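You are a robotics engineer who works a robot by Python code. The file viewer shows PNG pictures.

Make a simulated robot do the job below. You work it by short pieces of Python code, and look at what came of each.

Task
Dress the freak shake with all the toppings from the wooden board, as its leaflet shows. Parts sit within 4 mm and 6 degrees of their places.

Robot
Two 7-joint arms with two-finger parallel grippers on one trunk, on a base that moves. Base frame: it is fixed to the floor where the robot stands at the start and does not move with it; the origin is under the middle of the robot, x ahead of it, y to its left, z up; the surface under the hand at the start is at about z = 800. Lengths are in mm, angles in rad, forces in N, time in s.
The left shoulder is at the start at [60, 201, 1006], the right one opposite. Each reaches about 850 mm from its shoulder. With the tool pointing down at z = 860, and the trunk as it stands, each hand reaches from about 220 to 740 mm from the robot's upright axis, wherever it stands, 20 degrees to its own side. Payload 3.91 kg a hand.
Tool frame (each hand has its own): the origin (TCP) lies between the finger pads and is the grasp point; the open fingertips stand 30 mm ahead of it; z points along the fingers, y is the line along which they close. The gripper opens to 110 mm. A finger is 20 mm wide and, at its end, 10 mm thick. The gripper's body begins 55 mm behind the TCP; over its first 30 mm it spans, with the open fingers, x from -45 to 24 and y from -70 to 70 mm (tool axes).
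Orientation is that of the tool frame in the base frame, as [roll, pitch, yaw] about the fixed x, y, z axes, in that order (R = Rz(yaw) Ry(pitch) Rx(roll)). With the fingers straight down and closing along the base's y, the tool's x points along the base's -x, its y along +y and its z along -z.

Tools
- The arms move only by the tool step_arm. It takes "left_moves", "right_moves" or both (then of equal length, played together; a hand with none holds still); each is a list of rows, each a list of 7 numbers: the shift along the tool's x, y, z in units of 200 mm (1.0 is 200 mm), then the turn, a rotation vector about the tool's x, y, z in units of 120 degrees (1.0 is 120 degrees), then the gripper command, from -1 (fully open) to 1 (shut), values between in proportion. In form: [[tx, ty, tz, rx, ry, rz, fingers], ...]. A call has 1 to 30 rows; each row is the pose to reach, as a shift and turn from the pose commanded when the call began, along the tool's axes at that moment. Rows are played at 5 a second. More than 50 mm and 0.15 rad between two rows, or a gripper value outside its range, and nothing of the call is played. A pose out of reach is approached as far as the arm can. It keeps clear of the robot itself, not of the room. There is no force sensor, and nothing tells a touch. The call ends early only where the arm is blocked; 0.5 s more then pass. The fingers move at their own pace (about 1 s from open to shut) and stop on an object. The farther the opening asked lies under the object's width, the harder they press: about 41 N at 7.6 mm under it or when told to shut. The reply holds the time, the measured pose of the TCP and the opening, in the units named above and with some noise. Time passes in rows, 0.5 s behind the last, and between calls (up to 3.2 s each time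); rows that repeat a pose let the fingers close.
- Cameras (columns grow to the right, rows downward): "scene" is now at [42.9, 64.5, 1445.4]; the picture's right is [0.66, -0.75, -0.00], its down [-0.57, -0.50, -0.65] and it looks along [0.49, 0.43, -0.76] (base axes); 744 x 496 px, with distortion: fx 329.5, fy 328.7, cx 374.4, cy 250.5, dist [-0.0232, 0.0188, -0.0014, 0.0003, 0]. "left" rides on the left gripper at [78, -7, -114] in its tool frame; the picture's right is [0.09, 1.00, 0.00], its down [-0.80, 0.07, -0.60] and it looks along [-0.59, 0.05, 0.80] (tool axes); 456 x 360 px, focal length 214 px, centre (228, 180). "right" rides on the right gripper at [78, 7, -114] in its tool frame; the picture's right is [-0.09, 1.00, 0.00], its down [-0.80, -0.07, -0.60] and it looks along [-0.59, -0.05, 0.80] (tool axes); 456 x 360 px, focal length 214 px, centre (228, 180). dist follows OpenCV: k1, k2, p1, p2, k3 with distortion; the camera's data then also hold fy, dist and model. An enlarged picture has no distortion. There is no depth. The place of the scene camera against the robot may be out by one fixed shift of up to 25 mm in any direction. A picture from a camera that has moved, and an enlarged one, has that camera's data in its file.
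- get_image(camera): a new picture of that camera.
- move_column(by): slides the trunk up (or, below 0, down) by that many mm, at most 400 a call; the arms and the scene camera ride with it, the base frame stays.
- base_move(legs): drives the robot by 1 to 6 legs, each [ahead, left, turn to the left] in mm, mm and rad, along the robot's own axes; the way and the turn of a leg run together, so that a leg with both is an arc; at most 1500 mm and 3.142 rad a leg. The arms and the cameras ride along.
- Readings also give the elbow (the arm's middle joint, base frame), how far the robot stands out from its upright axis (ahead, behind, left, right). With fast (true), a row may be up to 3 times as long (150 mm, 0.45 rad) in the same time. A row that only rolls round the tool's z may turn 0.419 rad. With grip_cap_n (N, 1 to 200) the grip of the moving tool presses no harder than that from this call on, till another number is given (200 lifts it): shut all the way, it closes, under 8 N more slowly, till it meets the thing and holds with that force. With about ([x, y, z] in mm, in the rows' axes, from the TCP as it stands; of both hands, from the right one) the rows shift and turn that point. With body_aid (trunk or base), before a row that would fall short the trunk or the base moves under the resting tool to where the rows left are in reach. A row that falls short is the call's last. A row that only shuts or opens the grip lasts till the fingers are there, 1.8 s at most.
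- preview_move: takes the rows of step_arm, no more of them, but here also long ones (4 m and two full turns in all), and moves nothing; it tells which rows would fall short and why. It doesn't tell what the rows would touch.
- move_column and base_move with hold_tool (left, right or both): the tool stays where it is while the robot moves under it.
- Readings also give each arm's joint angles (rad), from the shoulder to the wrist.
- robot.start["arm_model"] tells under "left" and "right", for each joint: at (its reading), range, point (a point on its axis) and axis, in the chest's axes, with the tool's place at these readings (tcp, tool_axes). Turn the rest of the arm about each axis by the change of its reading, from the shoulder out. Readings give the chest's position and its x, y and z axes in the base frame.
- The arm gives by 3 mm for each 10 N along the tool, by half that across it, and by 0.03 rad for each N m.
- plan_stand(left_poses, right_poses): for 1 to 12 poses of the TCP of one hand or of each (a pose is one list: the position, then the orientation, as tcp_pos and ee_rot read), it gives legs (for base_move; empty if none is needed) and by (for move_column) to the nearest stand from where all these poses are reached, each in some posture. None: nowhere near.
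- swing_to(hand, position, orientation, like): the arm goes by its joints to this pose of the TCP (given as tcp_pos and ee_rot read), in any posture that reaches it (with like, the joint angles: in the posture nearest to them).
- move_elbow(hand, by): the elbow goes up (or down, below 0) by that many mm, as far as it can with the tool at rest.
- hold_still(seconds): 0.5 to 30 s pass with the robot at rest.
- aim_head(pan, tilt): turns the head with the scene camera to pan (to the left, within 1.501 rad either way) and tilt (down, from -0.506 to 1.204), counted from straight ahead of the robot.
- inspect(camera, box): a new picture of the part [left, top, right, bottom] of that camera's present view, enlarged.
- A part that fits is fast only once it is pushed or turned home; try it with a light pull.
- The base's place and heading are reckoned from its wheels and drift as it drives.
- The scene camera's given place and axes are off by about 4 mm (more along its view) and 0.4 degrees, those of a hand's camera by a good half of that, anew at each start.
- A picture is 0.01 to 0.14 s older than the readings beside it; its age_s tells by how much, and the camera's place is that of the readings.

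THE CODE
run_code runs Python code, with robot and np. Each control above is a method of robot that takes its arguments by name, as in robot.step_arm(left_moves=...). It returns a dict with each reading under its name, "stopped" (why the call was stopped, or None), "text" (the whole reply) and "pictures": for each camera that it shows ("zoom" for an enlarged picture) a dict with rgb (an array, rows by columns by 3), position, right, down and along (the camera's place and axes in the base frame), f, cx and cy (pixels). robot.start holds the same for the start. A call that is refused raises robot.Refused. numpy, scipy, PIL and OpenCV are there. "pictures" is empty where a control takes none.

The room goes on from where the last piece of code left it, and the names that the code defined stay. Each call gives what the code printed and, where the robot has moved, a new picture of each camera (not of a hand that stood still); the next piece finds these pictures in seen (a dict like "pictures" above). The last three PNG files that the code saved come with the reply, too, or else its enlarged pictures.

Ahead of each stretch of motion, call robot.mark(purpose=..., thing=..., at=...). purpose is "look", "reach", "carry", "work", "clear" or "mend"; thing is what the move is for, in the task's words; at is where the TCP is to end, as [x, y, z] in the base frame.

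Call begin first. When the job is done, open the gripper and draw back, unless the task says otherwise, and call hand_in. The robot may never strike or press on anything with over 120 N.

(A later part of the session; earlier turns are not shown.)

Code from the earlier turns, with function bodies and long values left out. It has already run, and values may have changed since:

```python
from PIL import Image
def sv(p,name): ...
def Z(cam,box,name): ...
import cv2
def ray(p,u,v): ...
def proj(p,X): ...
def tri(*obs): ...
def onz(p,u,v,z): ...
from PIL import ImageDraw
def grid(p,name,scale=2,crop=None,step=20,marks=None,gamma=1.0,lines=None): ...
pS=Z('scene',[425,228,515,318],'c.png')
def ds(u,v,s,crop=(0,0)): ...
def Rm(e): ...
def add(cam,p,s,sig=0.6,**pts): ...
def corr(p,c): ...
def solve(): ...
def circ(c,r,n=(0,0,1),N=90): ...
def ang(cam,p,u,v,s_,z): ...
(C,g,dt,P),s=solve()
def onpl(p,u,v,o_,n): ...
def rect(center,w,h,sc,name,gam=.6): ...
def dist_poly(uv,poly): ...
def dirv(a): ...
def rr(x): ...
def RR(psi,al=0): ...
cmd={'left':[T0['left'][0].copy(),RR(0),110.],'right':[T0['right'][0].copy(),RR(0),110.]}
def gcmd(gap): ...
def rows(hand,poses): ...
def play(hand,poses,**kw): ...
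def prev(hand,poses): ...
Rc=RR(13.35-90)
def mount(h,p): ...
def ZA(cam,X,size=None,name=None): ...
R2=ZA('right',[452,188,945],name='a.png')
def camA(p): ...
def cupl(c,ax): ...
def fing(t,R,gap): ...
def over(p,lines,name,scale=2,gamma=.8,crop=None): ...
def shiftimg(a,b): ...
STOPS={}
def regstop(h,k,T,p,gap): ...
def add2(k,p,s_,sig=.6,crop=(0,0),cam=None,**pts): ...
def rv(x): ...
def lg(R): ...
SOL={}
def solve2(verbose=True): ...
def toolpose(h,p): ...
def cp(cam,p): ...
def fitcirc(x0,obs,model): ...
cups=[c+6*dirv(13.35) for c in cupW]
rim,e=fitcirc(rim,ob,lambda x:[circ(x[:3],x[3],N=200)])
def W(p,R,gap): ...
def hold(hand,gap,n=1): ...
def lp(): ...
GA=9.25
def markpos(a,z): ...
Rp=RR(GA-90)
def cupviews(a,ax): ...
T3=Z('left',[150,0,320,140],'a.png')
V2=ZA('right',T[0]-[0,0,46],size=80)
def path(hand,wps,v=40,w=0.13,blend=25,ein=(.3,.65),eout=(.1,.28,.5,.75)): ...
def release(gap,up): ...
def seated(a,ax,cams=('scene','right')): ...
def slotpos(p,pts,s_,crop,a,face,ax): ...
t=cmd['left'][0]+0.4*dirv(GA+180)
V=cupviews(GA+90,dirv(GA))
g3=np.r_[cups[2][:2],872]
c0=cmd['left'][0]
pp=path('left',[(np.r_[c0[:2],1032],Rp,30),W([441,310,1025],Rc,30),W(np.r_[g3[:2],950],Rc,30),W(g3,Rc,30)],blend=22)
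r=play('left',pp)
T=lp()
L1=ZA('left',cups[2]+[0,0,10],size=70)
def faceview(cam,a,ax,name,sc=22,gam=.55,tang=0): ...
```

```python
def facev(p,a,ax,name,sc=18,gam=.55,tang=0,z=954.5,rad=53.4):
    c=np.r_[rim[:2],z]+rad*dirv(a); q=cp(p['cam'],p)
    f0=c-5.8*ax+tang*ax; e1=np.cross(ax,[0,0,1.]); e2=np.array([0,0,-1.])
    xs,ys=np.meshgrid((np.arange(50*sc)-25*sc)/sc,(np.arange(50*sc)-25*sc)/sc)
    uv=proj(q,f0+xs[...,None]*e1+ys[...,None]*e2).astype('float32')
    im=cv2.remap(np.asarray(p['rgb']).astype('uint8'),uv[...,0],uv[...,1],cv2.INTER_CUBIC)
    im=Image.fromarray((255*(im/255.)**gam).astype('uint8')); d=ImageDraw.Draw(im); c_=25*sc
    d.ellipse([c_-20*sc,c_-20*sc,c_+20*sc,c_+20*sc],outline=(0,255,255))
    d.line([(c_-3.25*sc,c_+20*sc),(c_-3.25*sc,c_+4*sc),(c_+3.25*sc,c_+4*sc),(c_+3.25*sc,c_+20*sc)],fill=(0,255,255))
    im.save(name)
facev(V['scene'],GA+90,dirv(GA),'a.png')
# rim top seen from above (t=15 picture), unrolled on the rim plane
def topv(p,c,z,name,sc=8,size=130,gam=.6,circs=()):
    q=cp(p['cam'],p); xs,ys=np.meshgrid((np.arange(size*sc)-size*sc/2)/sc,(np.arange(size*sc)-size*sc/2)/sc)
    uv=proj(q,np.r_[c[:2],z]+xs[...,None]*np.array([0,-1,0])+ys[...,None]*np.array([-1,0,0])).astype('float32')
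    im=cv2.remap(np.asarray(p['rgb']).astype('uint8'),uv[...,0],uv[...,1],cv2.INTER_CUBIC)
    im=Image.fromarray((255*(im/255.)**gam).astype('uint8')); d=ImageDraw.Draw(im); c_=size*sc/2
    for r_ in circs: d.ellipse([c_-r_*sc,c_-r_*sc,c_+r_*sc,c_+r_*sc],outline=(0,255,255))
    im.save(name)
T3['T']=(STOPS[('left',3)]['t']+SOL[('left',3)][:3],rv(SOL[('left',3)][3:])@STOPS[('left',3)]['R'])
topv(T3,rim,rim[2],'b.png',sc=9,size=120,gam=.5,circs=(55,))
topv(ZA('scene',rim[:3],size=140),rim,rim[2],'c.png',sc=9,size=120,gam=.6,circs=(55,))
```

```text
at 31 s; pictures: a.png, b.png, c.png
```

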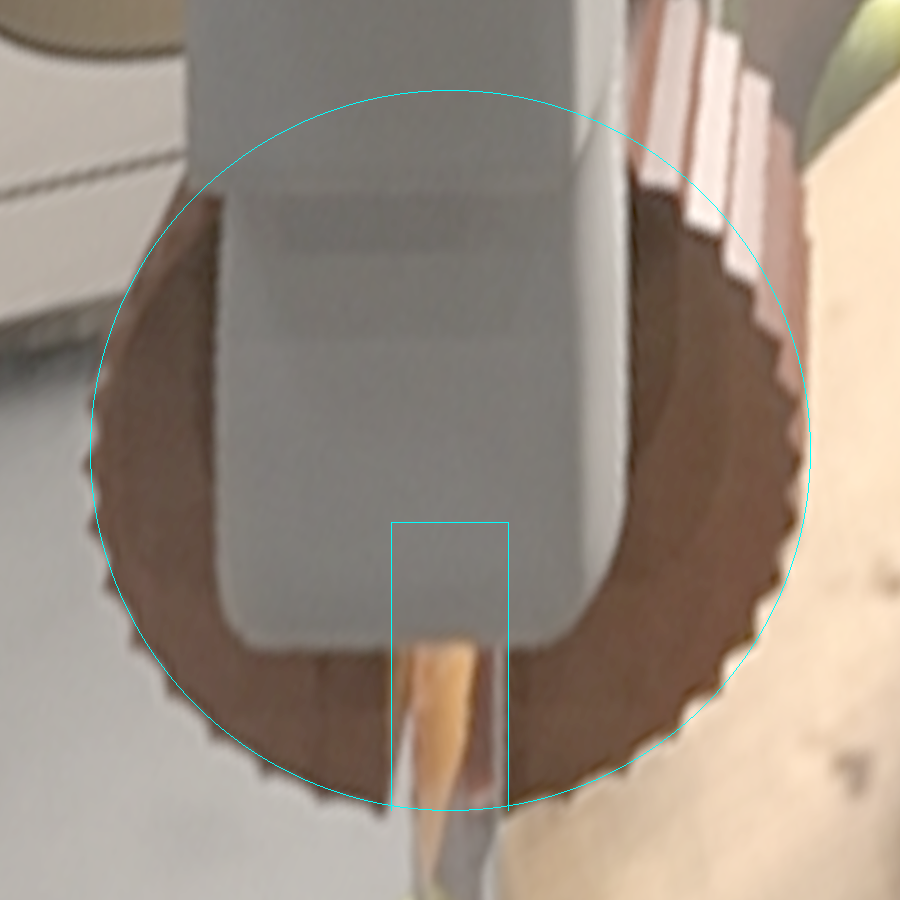

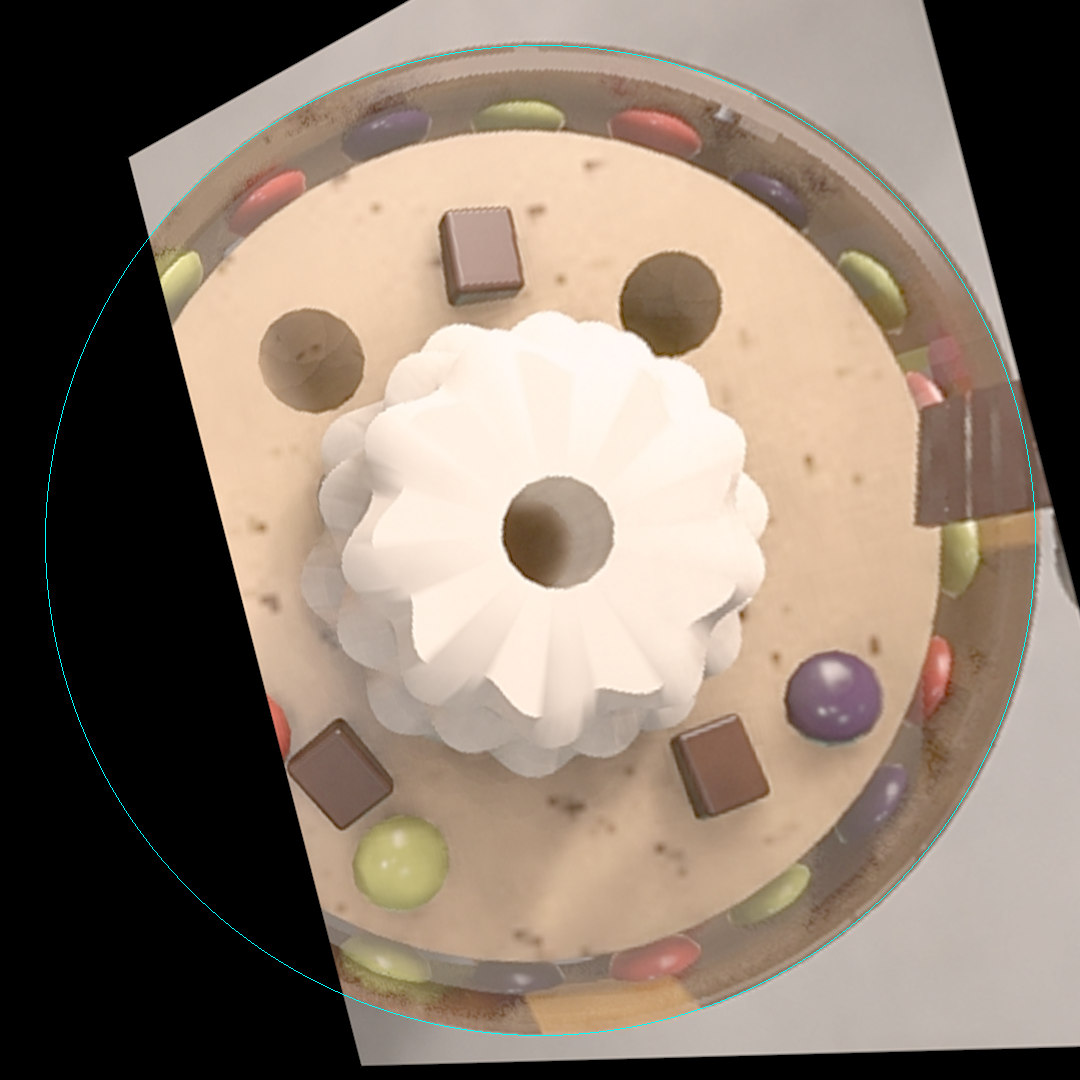

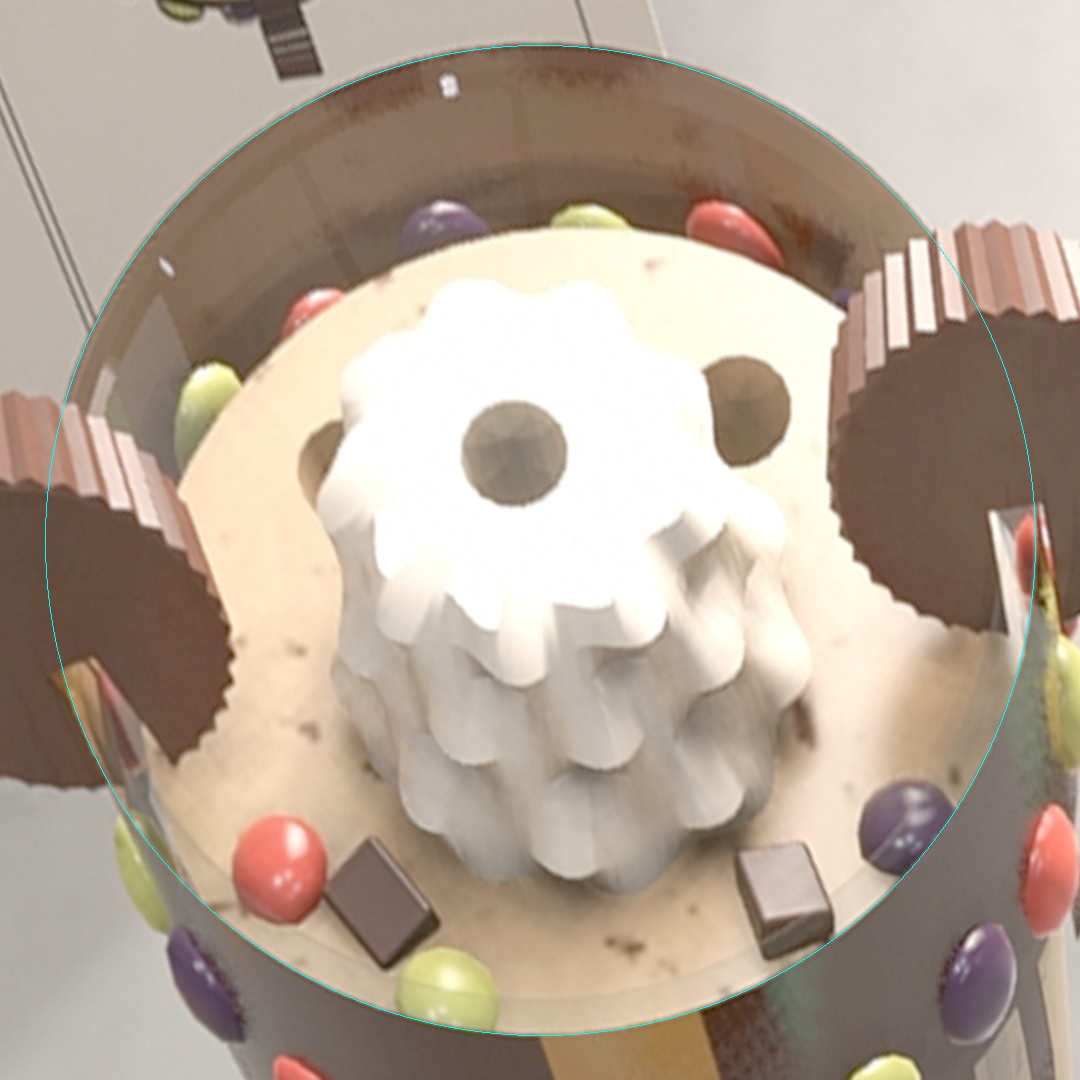

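```python
def stopT(k): return (STOPS[k]['t']+SOL[k][:3],rv(SOL[k][3:])@STOPS[k]['R'])
R2['T']=stopT(('right',1)); pS['cam']='scene'
Rref=dict(V2); 
def gray(p): return cv2.cvtColor(np.asarray(p['rgb']).astype('uint8'),cv2.COLOR_RGB2GRAY).astype('float32')
def match(ref,qref,p,q,X,hs=14,sr=14):
    """pixel shift of world point X in p against its prediction, by a patch from ref"""
    a=proj(qref,X); b=proj(q,X)
    sc=(qref['f']/((X-qref['position'])@qref['along']))/(q['f']/((X-q['position'])@q['along']))
    H,W_=np.asarray(p['rgb']).shape[:2]; Hr,Wr=np.asarray(ref['rgb']).shape[:2]
    if not(hs+sr<b[0]<W_-hs-sr and hs+sr<b[1]<H-hs-sr and hs*sc<a[0]<Wr-hs*sc and hs*sc<a[1]<Hr-hs*sc): return None
    def patch(im,c,h,s_):
        xs,ys=np.meshgrid(np.arange(-h,h+1)*s_+c[0],np.arange(-h,h+1)*s_+c[1]); return cv2.remap(np.asarray(im['rgb']).astype('float32'),xs.astype('float32'),ys.astype('float32'),cv2.INTER_LINEAR)
    m=cv2.matchTemplate(patch(p,b,hs+sr,1),patch(ref,a,hs,sc),cv2.TM_CCOEFF_NORMED)
    j,i=np.unravel_index(m.argmax(),m.shape)
    if m.max()<.85 or min(i,j)<1 or max(i,j)>2*sr-1: return None
    f_=lambda l,c,r:0.5*(l-r)/(l-2*c+r)
    return np.array([i-sr+f_(*m[j,i-1:i+2]),j-sr+f_(*m[j-1:j+2,i])])
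REF={'scene':(pS,['c3','c4','c5','c6','c7','c8','c9','c2','tr','hole']),'right':(R2,['c8','c7','c6','hA','tg','hole','hB'])}
def reg(p,verbose=True):
    cam=p['cam']; ref,names=REF[cam]; q=cp0(cam,p); qr=cp0(cam,ref)
    sh=[s_ for s_ in (match(ref,qr,p,q,P[n]) for n in names) if s_ is not None]
    p['shift']=np.median(sh,0) if sh else np.zeros(2)
    if verbose: print(cam,'reg',p['shift'],len(sh),np.std(sh,0) if sh else '')
    return p
if 'cp0' not in globals(): cp0=cp
def cp(cam,p):
    q=cp0(cam,p)
    if 'shift' in p: q['cx']+=p['shift'][0]; q['cy']+=p['shift'][1]
    return q
reg(ZA('right',rim[:3]));reg(ZA('scene',rim[:3]));reg(V['scene'])
r=play('left',hold('left',0),grip_cap_n=15)
assert 9<r['left_finger_gap']<13
RAD=52.7
def markpos(a,z,rad=RAD): return np.r_[rim[:2],z]+rad*dirv(a)
m=markpos(GA+180,1008); Rf=RR(GA)
robot.mark(purpose='carry',thing='rim cup 3',at=[*map(float,m[:2]),985.])
off=np.array([-1.,-1.9,.6])
c0=cmd['left'][0]
pp=path('left',[(np.r_[c0[:2],945],Rc,0),W([415,305,1040],RR(-42),0),W(np.r_[m[:2],1042],Rf,0),W(m,Rf,0)],v=40,w=.14,blend=22)
r=play('left',pp)
def frontviews(z):
    T=lp(); c=T[0]+T[1]@[0,0,31]; print('cup centre',c,'radial',(c-np.r_[rim[:2],0])@dirv(GA+180),'tang',(c-np.r_[rim[:2],0])@dirv(GA+270))
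    V={'right':reg(ZA('right',(c+rim[:3])/2-[0,0,5])),'scene':reg(ZA('scene',c-[0,0,15])),'left':ZA('left',c-[0,0,15],size=80)}
    facev(V['right'],GA+180,dirv(GA+90),'a.png',z=z,rad=RAD)
    ln=cupl(c,dirv(GA+90))+[circ(rim[:3],rim[3]),circ(rim[:3],rim[3]-3.7)]
    uv=proj(cp('scene',V['scene']),c-[0,0,15]); cr=(int(uv[0])-130,int(uv[1])-120,int(uv[0])+130,int(uv[1])+120); over(V['scene'],ln,'b.png',4,crop=cr,gamma=.6); V['crop']=cr
    over(V['left'],ln,'c.png',2.2,gamma=.7)
    return V
V=frontviews(977)
```

```text
right reg [-4.42  3.67] 6 [0.32 0.37]
scene reg [-0.02 -0.35] 10 [0.44 0.17]
scene reg [-0.   -0.19] 7 [0.14 0.07]
t 32.6 rows 1 tcp [439.7 383.4 872.2] err [-1.09 -2.55  1.1 ] mrad [-3.76 -1.5  -0.8 ] gap 11.3 stop None chest [1.8, 0.3, 1005.9]
t 36.3 rows 17 tcp [ 400.3  179.9 1006.4] err [-0.07 -1.89 -1.  ] mrad [-1.25 -2.23 -2.85] gap 11.1 stop None chest [1.7, -0.1, 1005.9]
cup centre [400.24 180.04 975.36] radial 51.81830031250024 tang -0.003842871945644177
right reg [-4.39  3.67] 5 [0.31 0.7 ]
scene reg [ 0.21 -0.18] 9 [0.3  0.16]
at 36 s; pictures: scene, left, a.png, b.png, c.png
```

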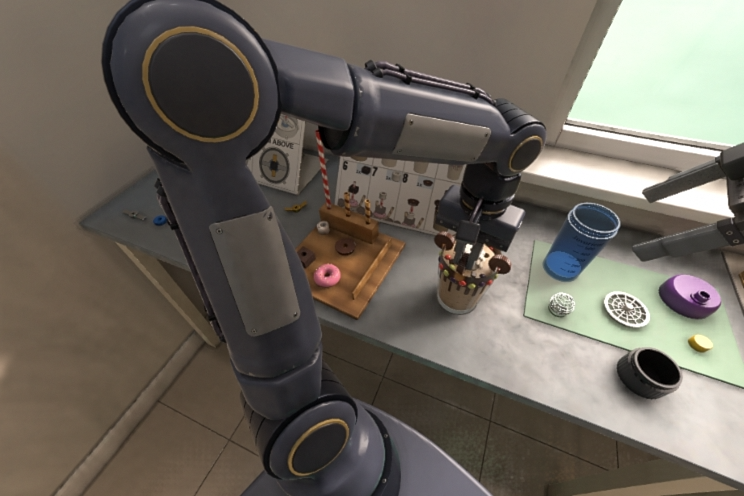

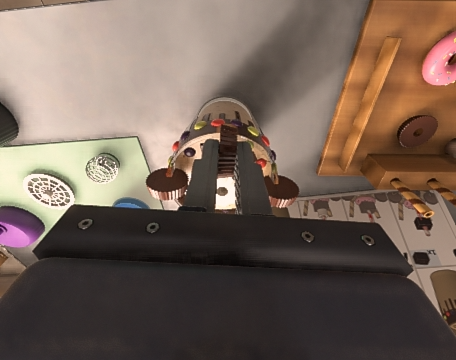

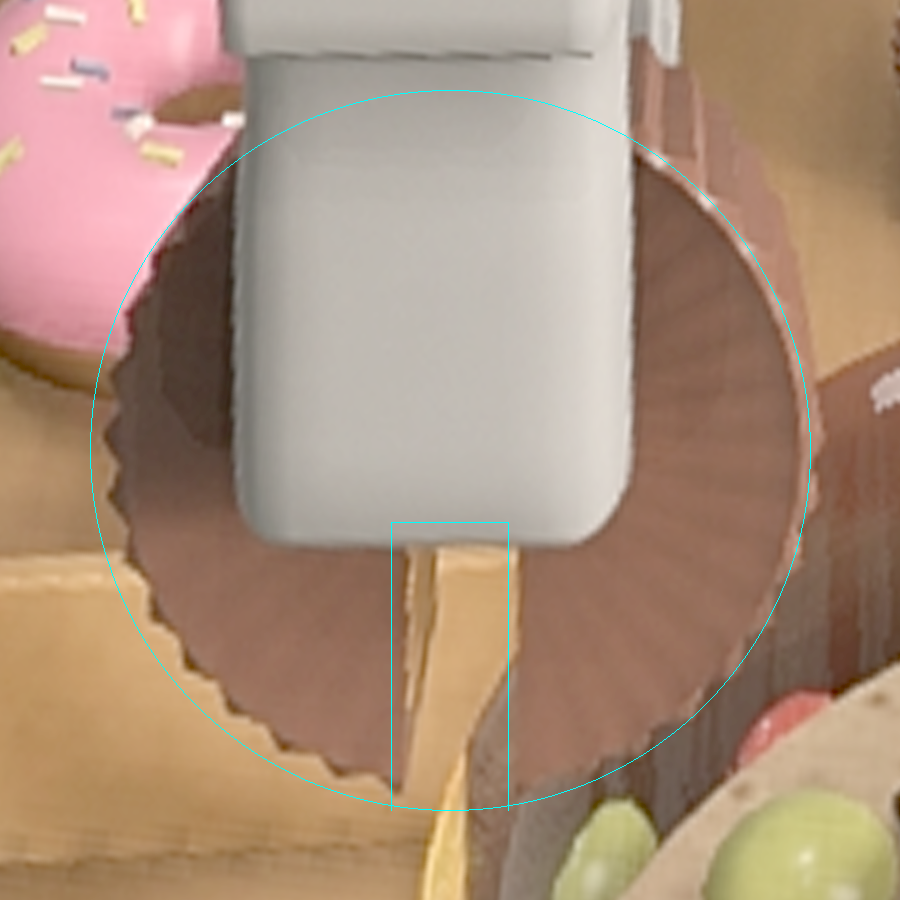

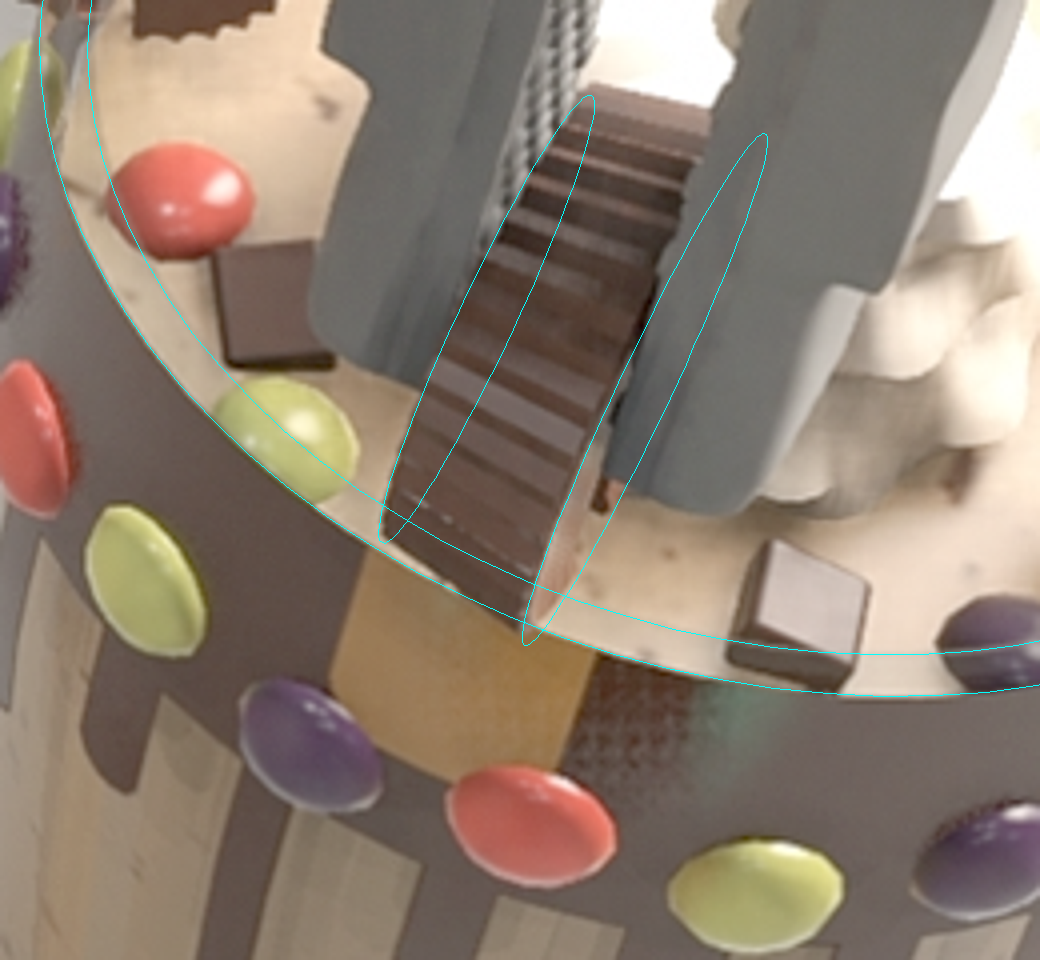

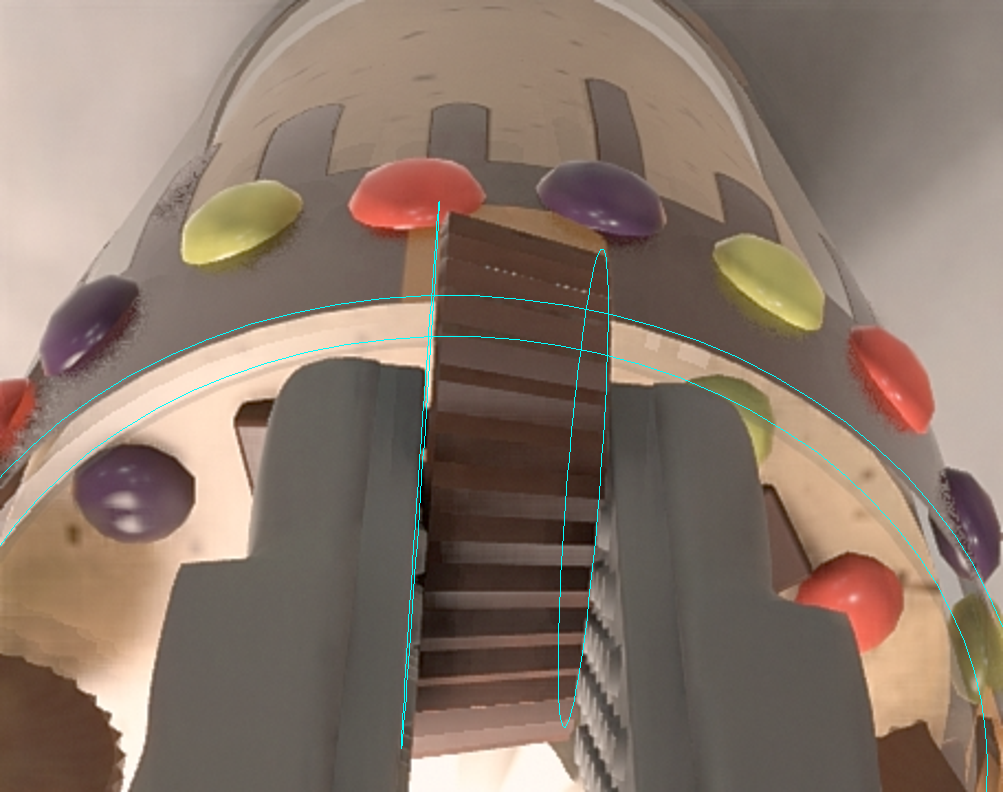

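```python
t=cmd['left'][0]+0.4*dirv(GA+180)
r=play('left',[(np.r_[t[:2],z],Rf,0) for z in [1003,997,991.5,988,986.8]])
V=frontviews(957)
```

```text
t 37.6 rows 5 tcp [399.3 179.3 986.4] err [-0.68 -2.43 -0.4 ] mrad [-1.25 -2.23 -2.85] gap 11.1 stop None chest [1.7, -0.1, 1005.9]
cup centre [399.24 179.43 955.94] radial 52.90412339983126 tang 0.437107870997325
right reg [-4.51  3.63] 5 [0.48 0.41]
scene reg [-0.17 -0.15] 7 [0.32 0.12]
at 38 s; pictures: scene, left, a.png, b.png, c.png
```

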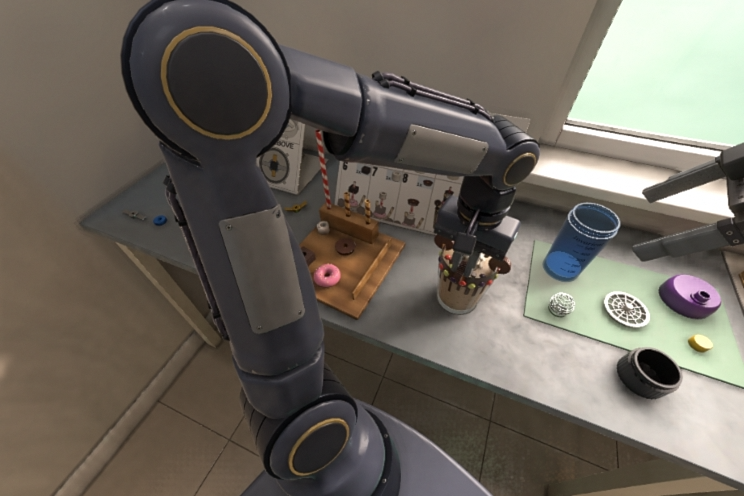

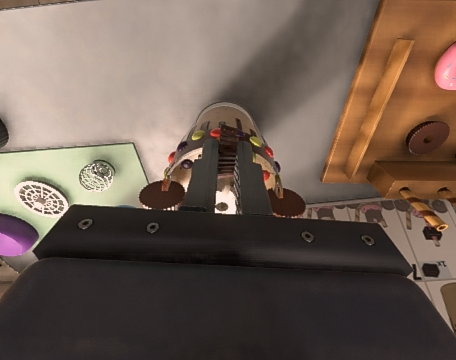

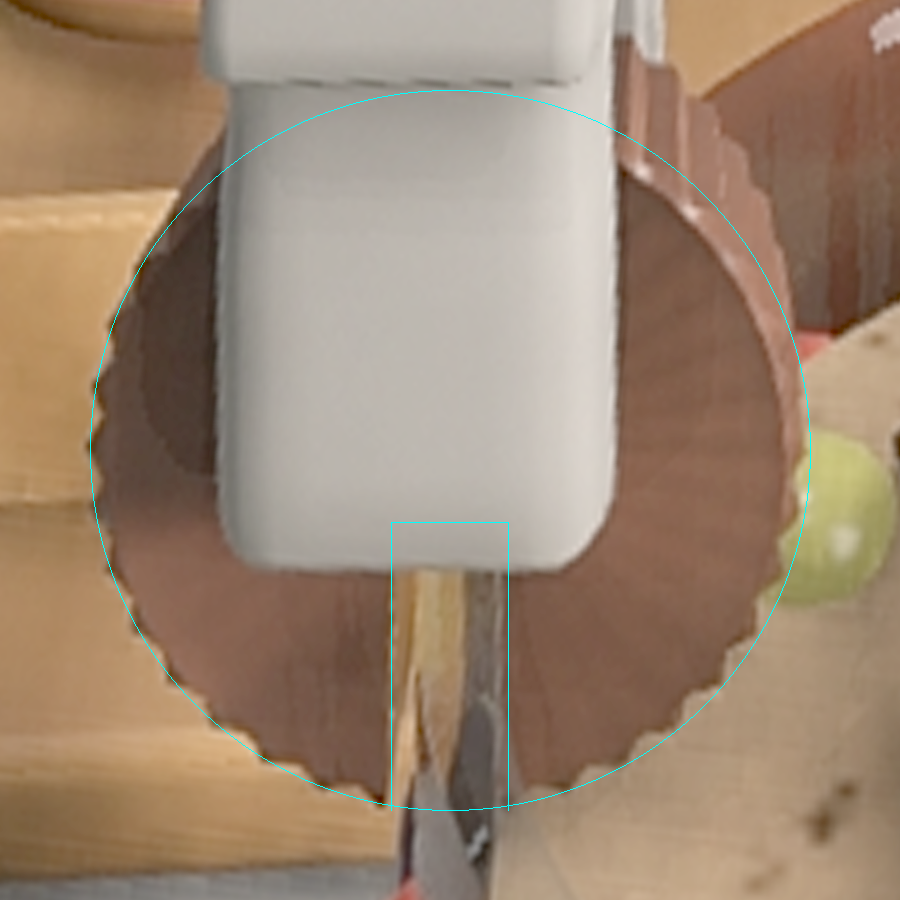

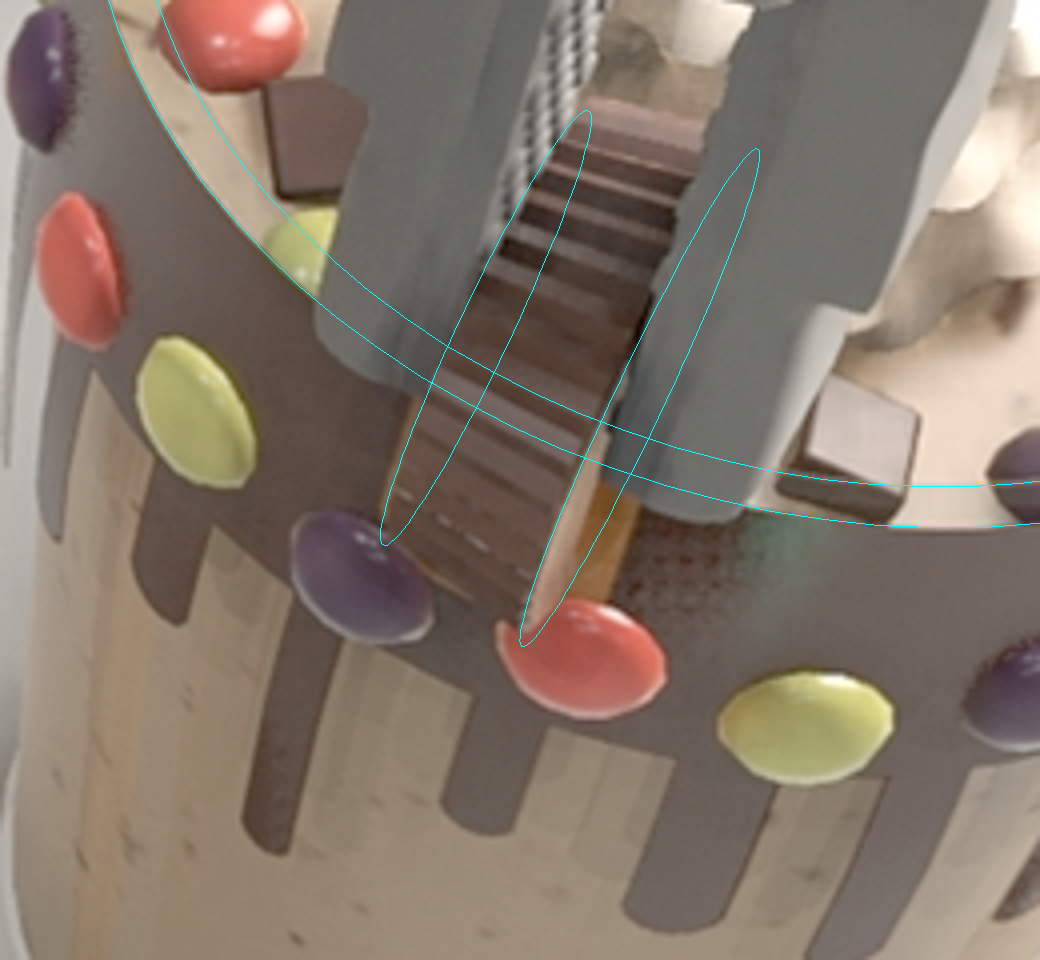

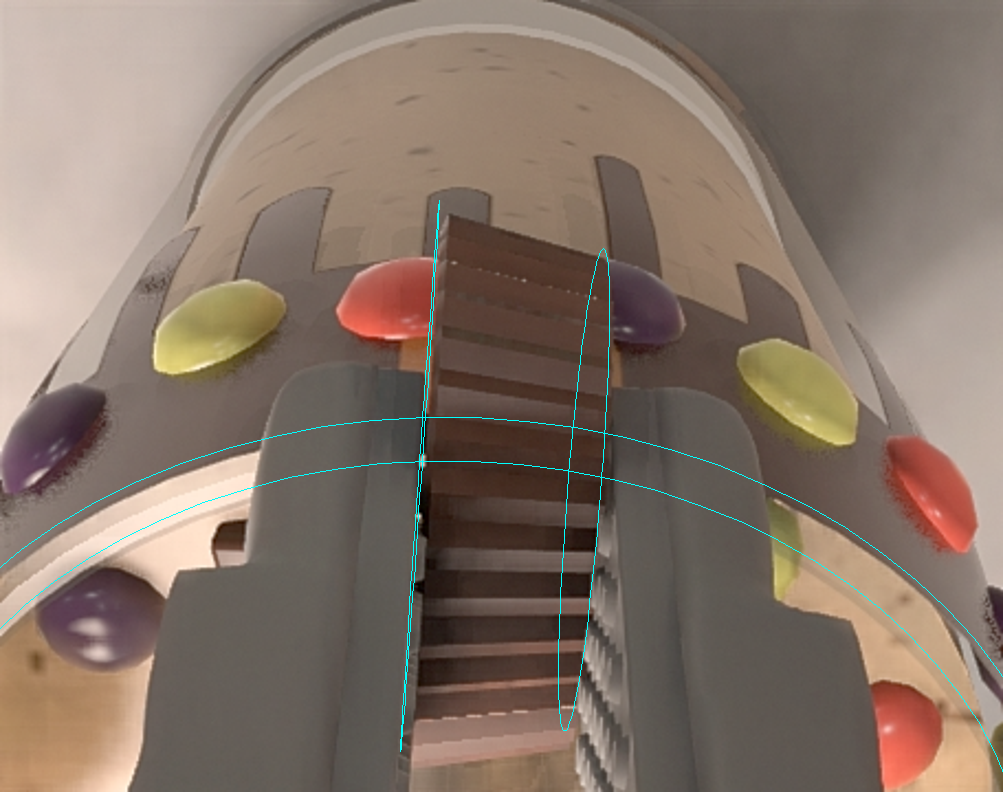

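```python
t=cmd['left'][0]-0.4*dirv(GA+180)
r=play('left',[(np.r_[t[:2],z],Rf,0) for z in [984.8,983,981.8]])
V=frontviews(954.3)
```

```text
t 38.3 rows 3 tcp [399.2 179.4 985. ] err [-1.17 -2.39  3.2 ] mrad [-2.91 -4.52 -2.86] gap 11.1 stop None chest [1.5, -0.2, 1006.0]
cup centre [399.75 179.57 954.11] radial 52.377435570751565 tang 0.3788015036867248
right reg [1.03 3.41] 6 [0.41 0.6 ]
scene reg [ 0.08 -0.36] 7 [0.53 0.21]
at 39 s; pictures: scene, a.png, b.png, c.png
```

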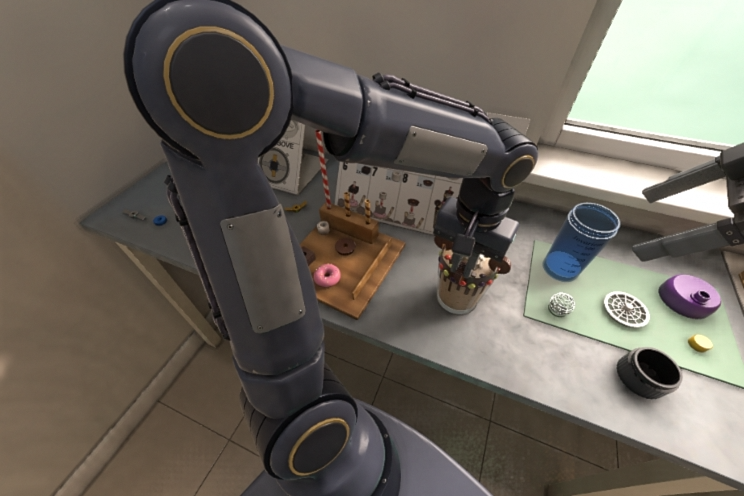

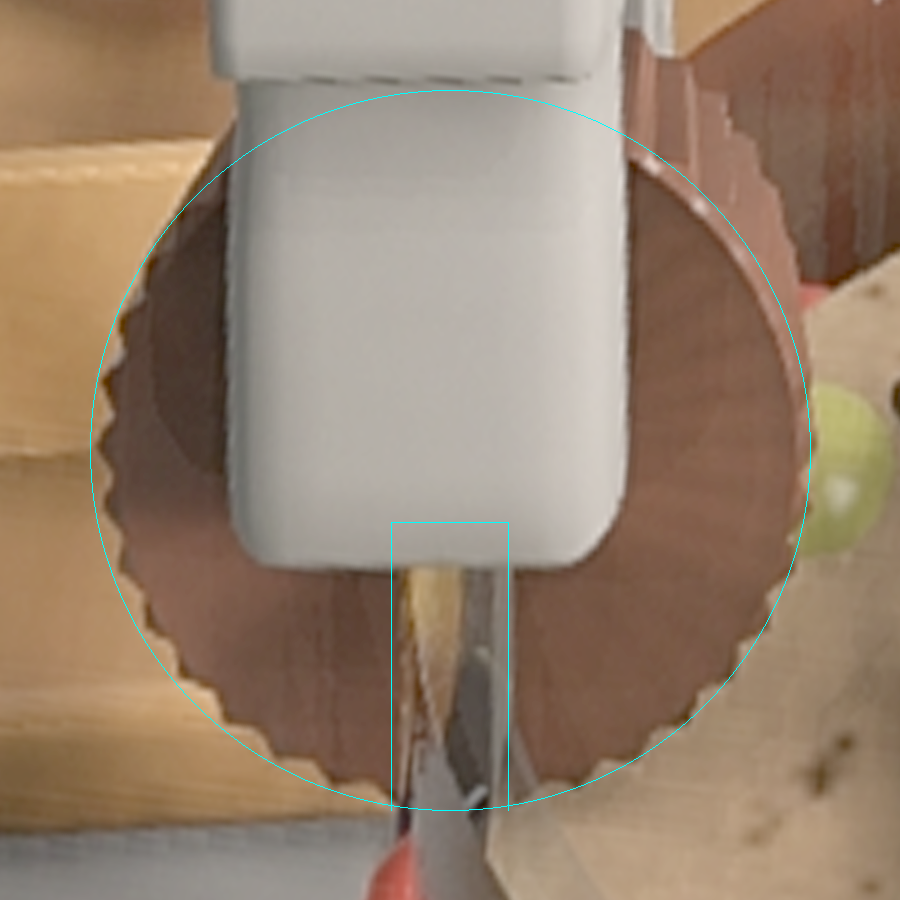

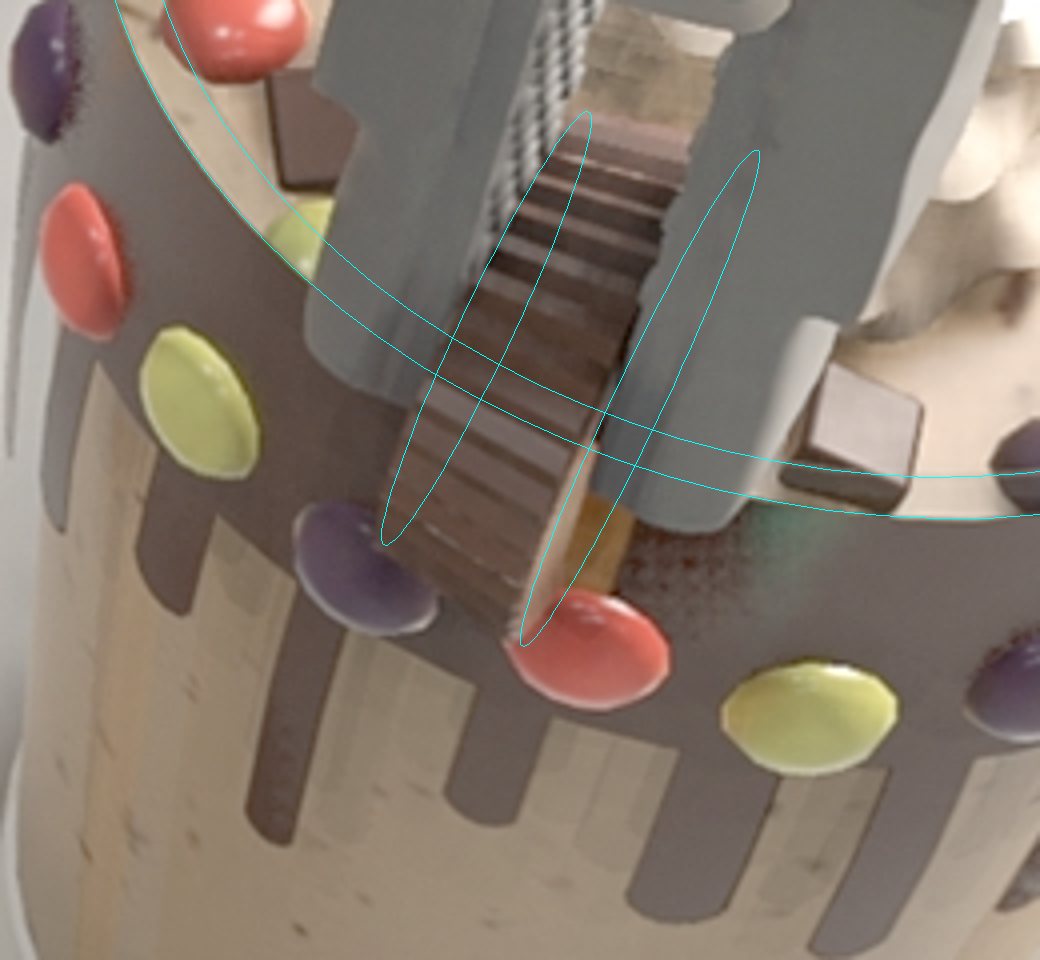

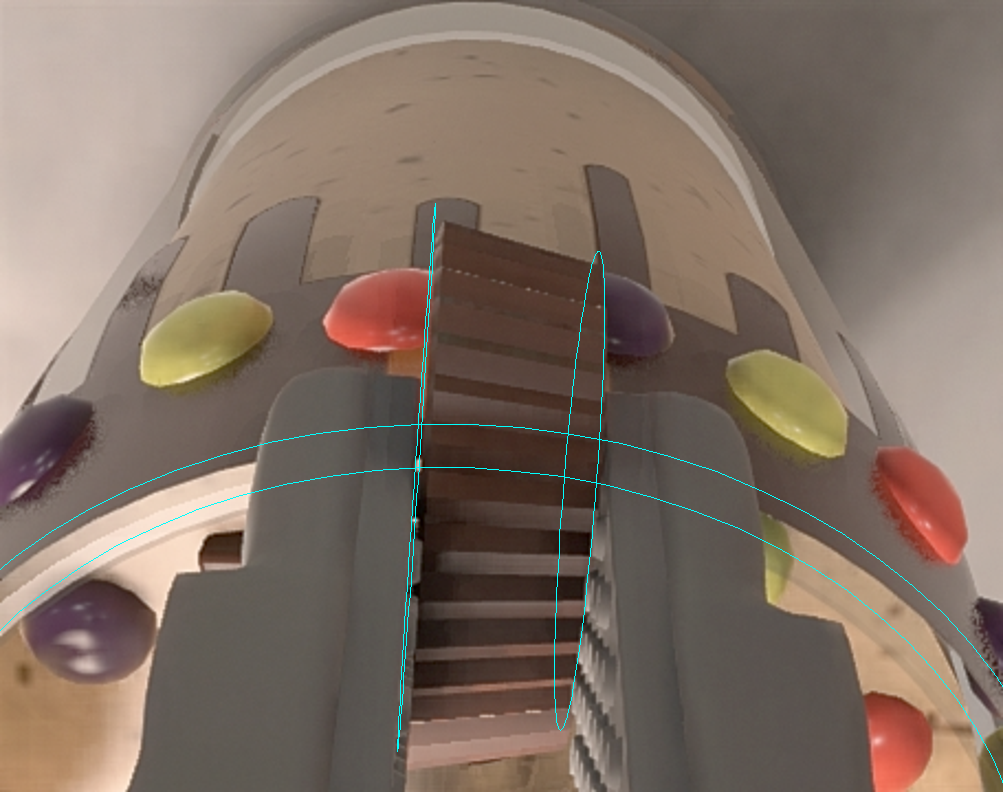

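```python
robot.mark(purpose='clear',thing='rim cup 3',at=[399.5,179.6,1025.])
r=release(30,[0,0,2.3])
V=frontviews(954.3)
```

```text
t 40.2 rows 2 tcp [399.4 178.9 985.4] err [-0.97 -2.89  1.3 ] mrad [-1.25 -2.23 -2.85] gap 30.2 stop None chest [1.6, -0.1, 1005.9]
cup centre [400.07 179.37 953.99] radial 52.09940547024621 tang 0.631039691451301
right reg [0.98 3.65] 6 [0.38 0.55]
scene reg [-0.13 -0.41] 5 [0.5  0.34]
at 40 s; pictures: scene, left, a.png, b.png, c.png
```

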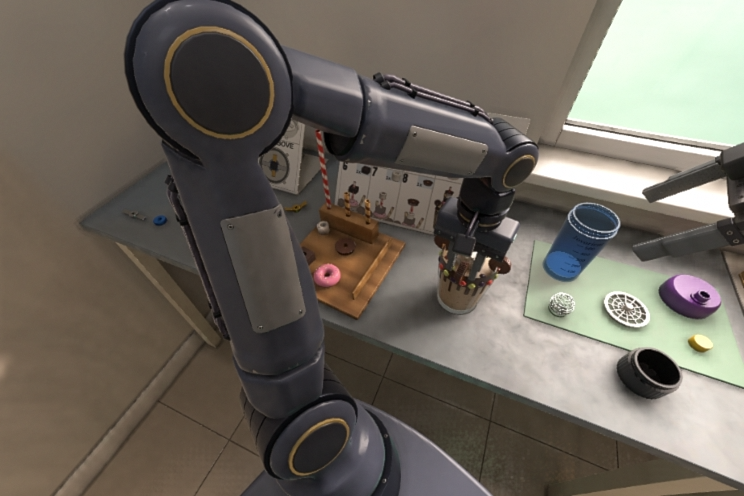

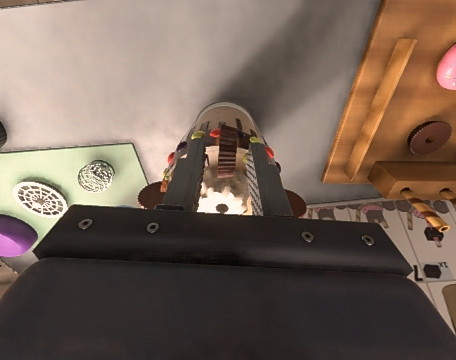

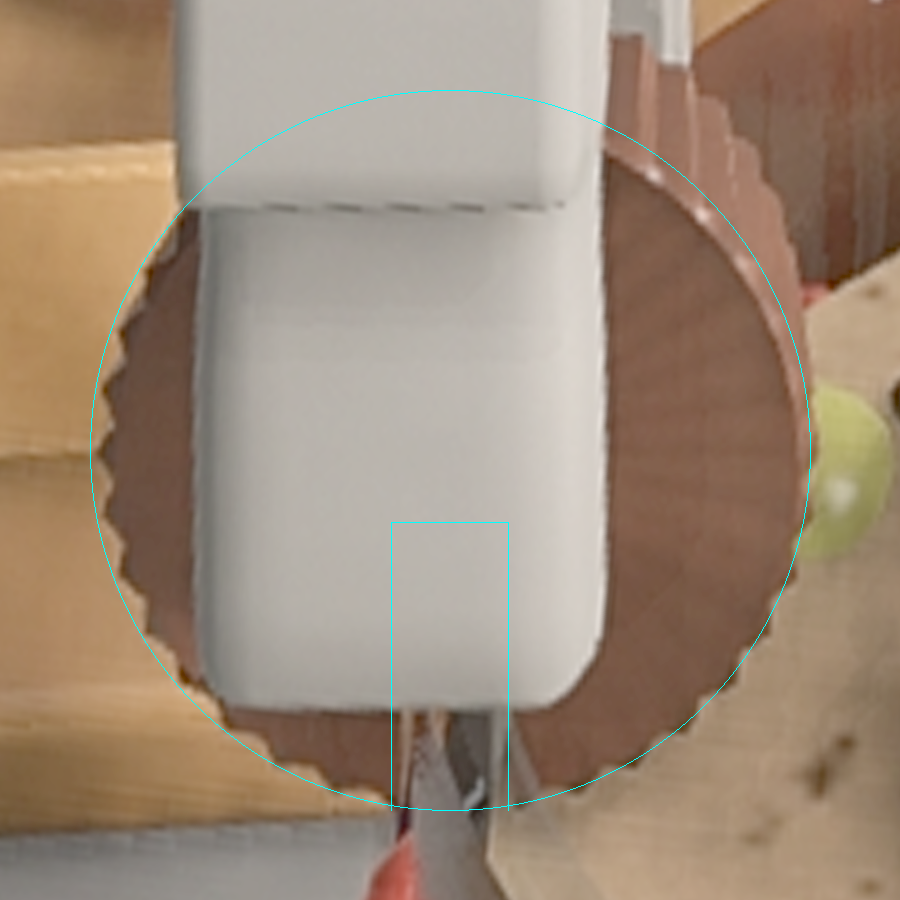

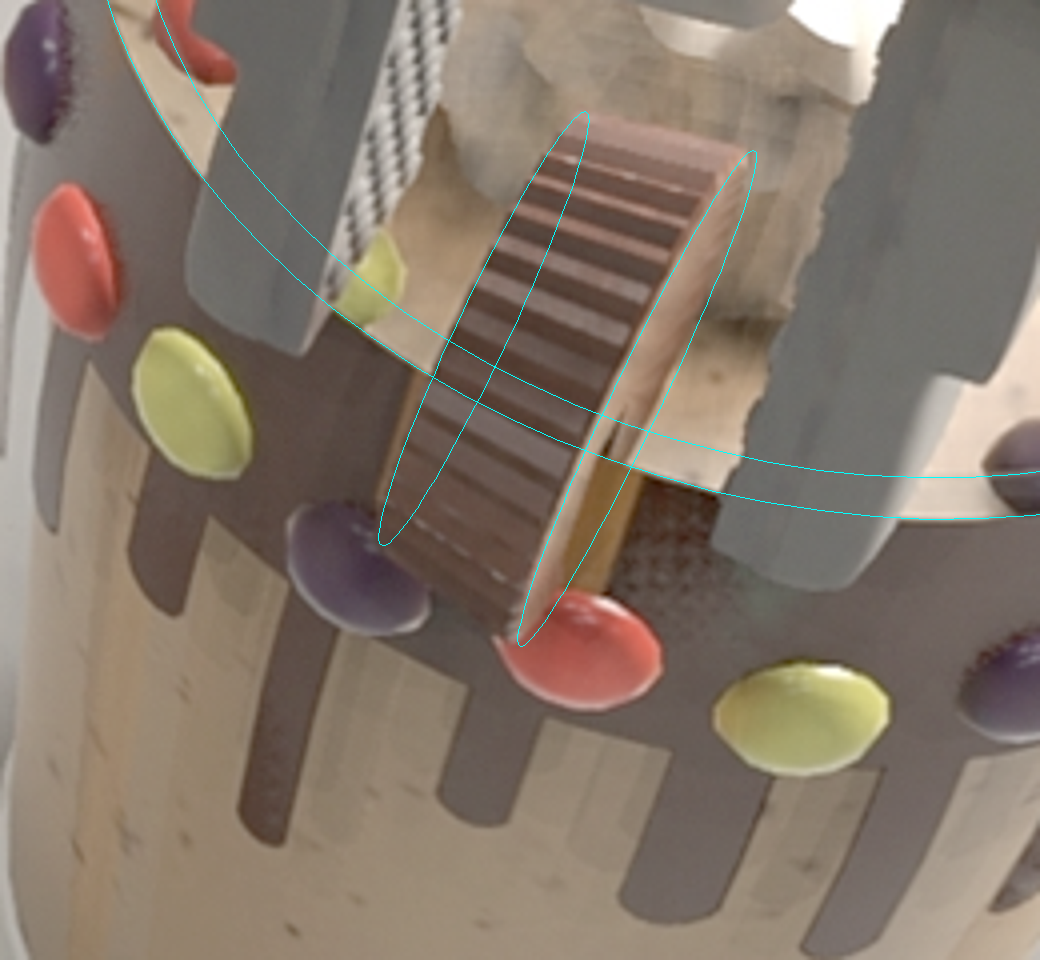

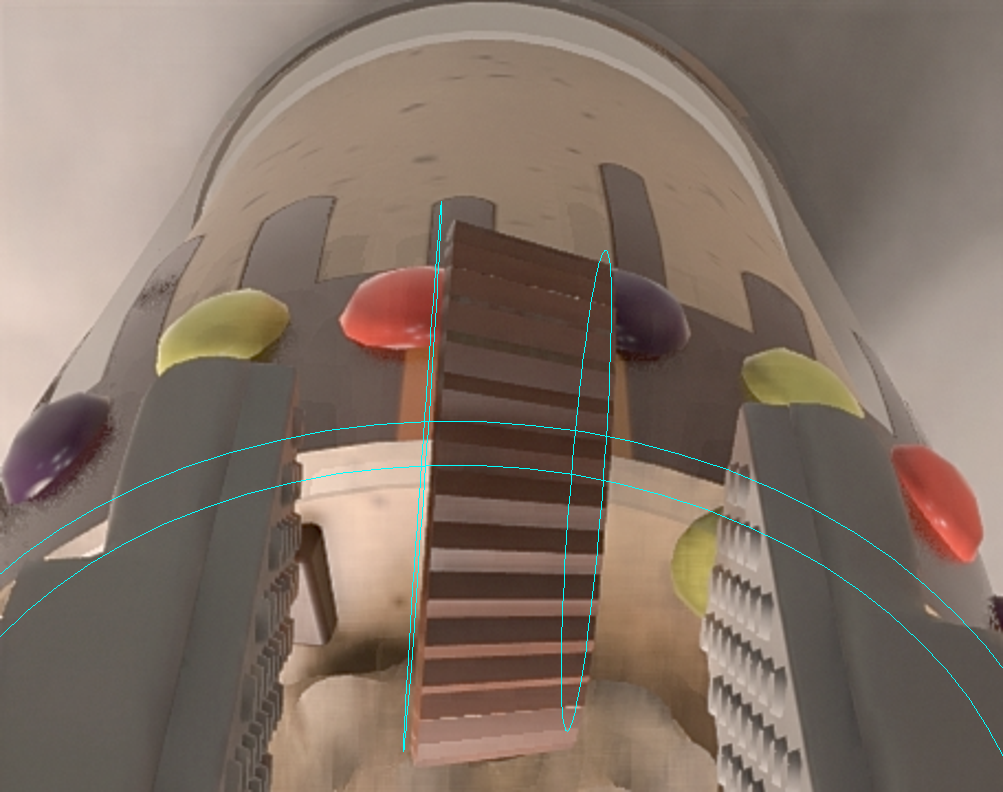

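```python
Rm2=RR(GA-90,12.5)
c2c=markpos(GA+90,954.3,54.9)+0.7*dirv(GA+180)
gm=c2c-31*Rm2[:,2]
robot.mark(purpose='mend',thing='rim cup 2',at=[*map(float,gm)])
off=np.array([-1.,-2.,.5])
c0=cmd['left'][0]
pp=path('left',[(np.r_[c0[:2],1028],Rf,30),W(gm-45*Rm2[:,2],Rm2,30),W(gm,Rm2,30)],v=36,w=.14,blend=18)
print(np.array([p[0] for p in pp]))
r=play('left',pp); T=lp(); print(T[0]-gm)
s_=reg(ZA('scene',c2c)); facev(s_,GA+90,dirv(GA),'a.png',rad=RAD,tang=-.7)
L1=ZA('left',c2c+[0,0,10],size=70); over(L1,cupl(c2c,dirv(GA))+fing(*T,31.5),'b.png',2)
facev(reg(ZA('right',(markpos(GA+180,950)+rim[:3])/2)),GA+180,dirv(GA+90),'c.png',rad=RAD)
```

```text
[[ 400.37  181.79  994.65]
 [ 400.48  182.01 1017.5 ]
 [ 403.68  188.34 1028.  ]
 [ 407.12  195.16 1028.  ]
 [ 410.57  201.97 1028.  ]
 [ 414.01  208.79 1028.  ]
 [ 417.45  215.6  1028.  ]
 [ 420.9   222.42 1028.  ]
 [ 424.34  229.23 1028.  ]
 [ 427.78  236.05 1028.  ]
 [ 431.23  242.86 1028.  ]
 [ 434.67  249.68 1028.  ]
 [ 438.12  256.49 1028.  ]
 [ 440.69  257.62 1014.28]
 [ 441.33  253.91  997.11]
 [ 441.67  251.81  987.5 ]
 [ 441.79  251.06  984.07]]
t 44.1 rows 17 tcp [441.9 249.8 983.5] err [ 0.11 -1.26 -0.57] mrad [-3.05  1.08 -0.59] gap 30.2 stop None chest [1.8, 0.1, 1005.9]
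[ 0.27  0.95 -0.48]
scene reg [ 0.14 -0.13] 5 [0.06 0.17]
right reg [1.01 3.4 ] 5 [0.06 0.48]
at 44 s; pictures: scene, left, a.png, b.png, c.png
```

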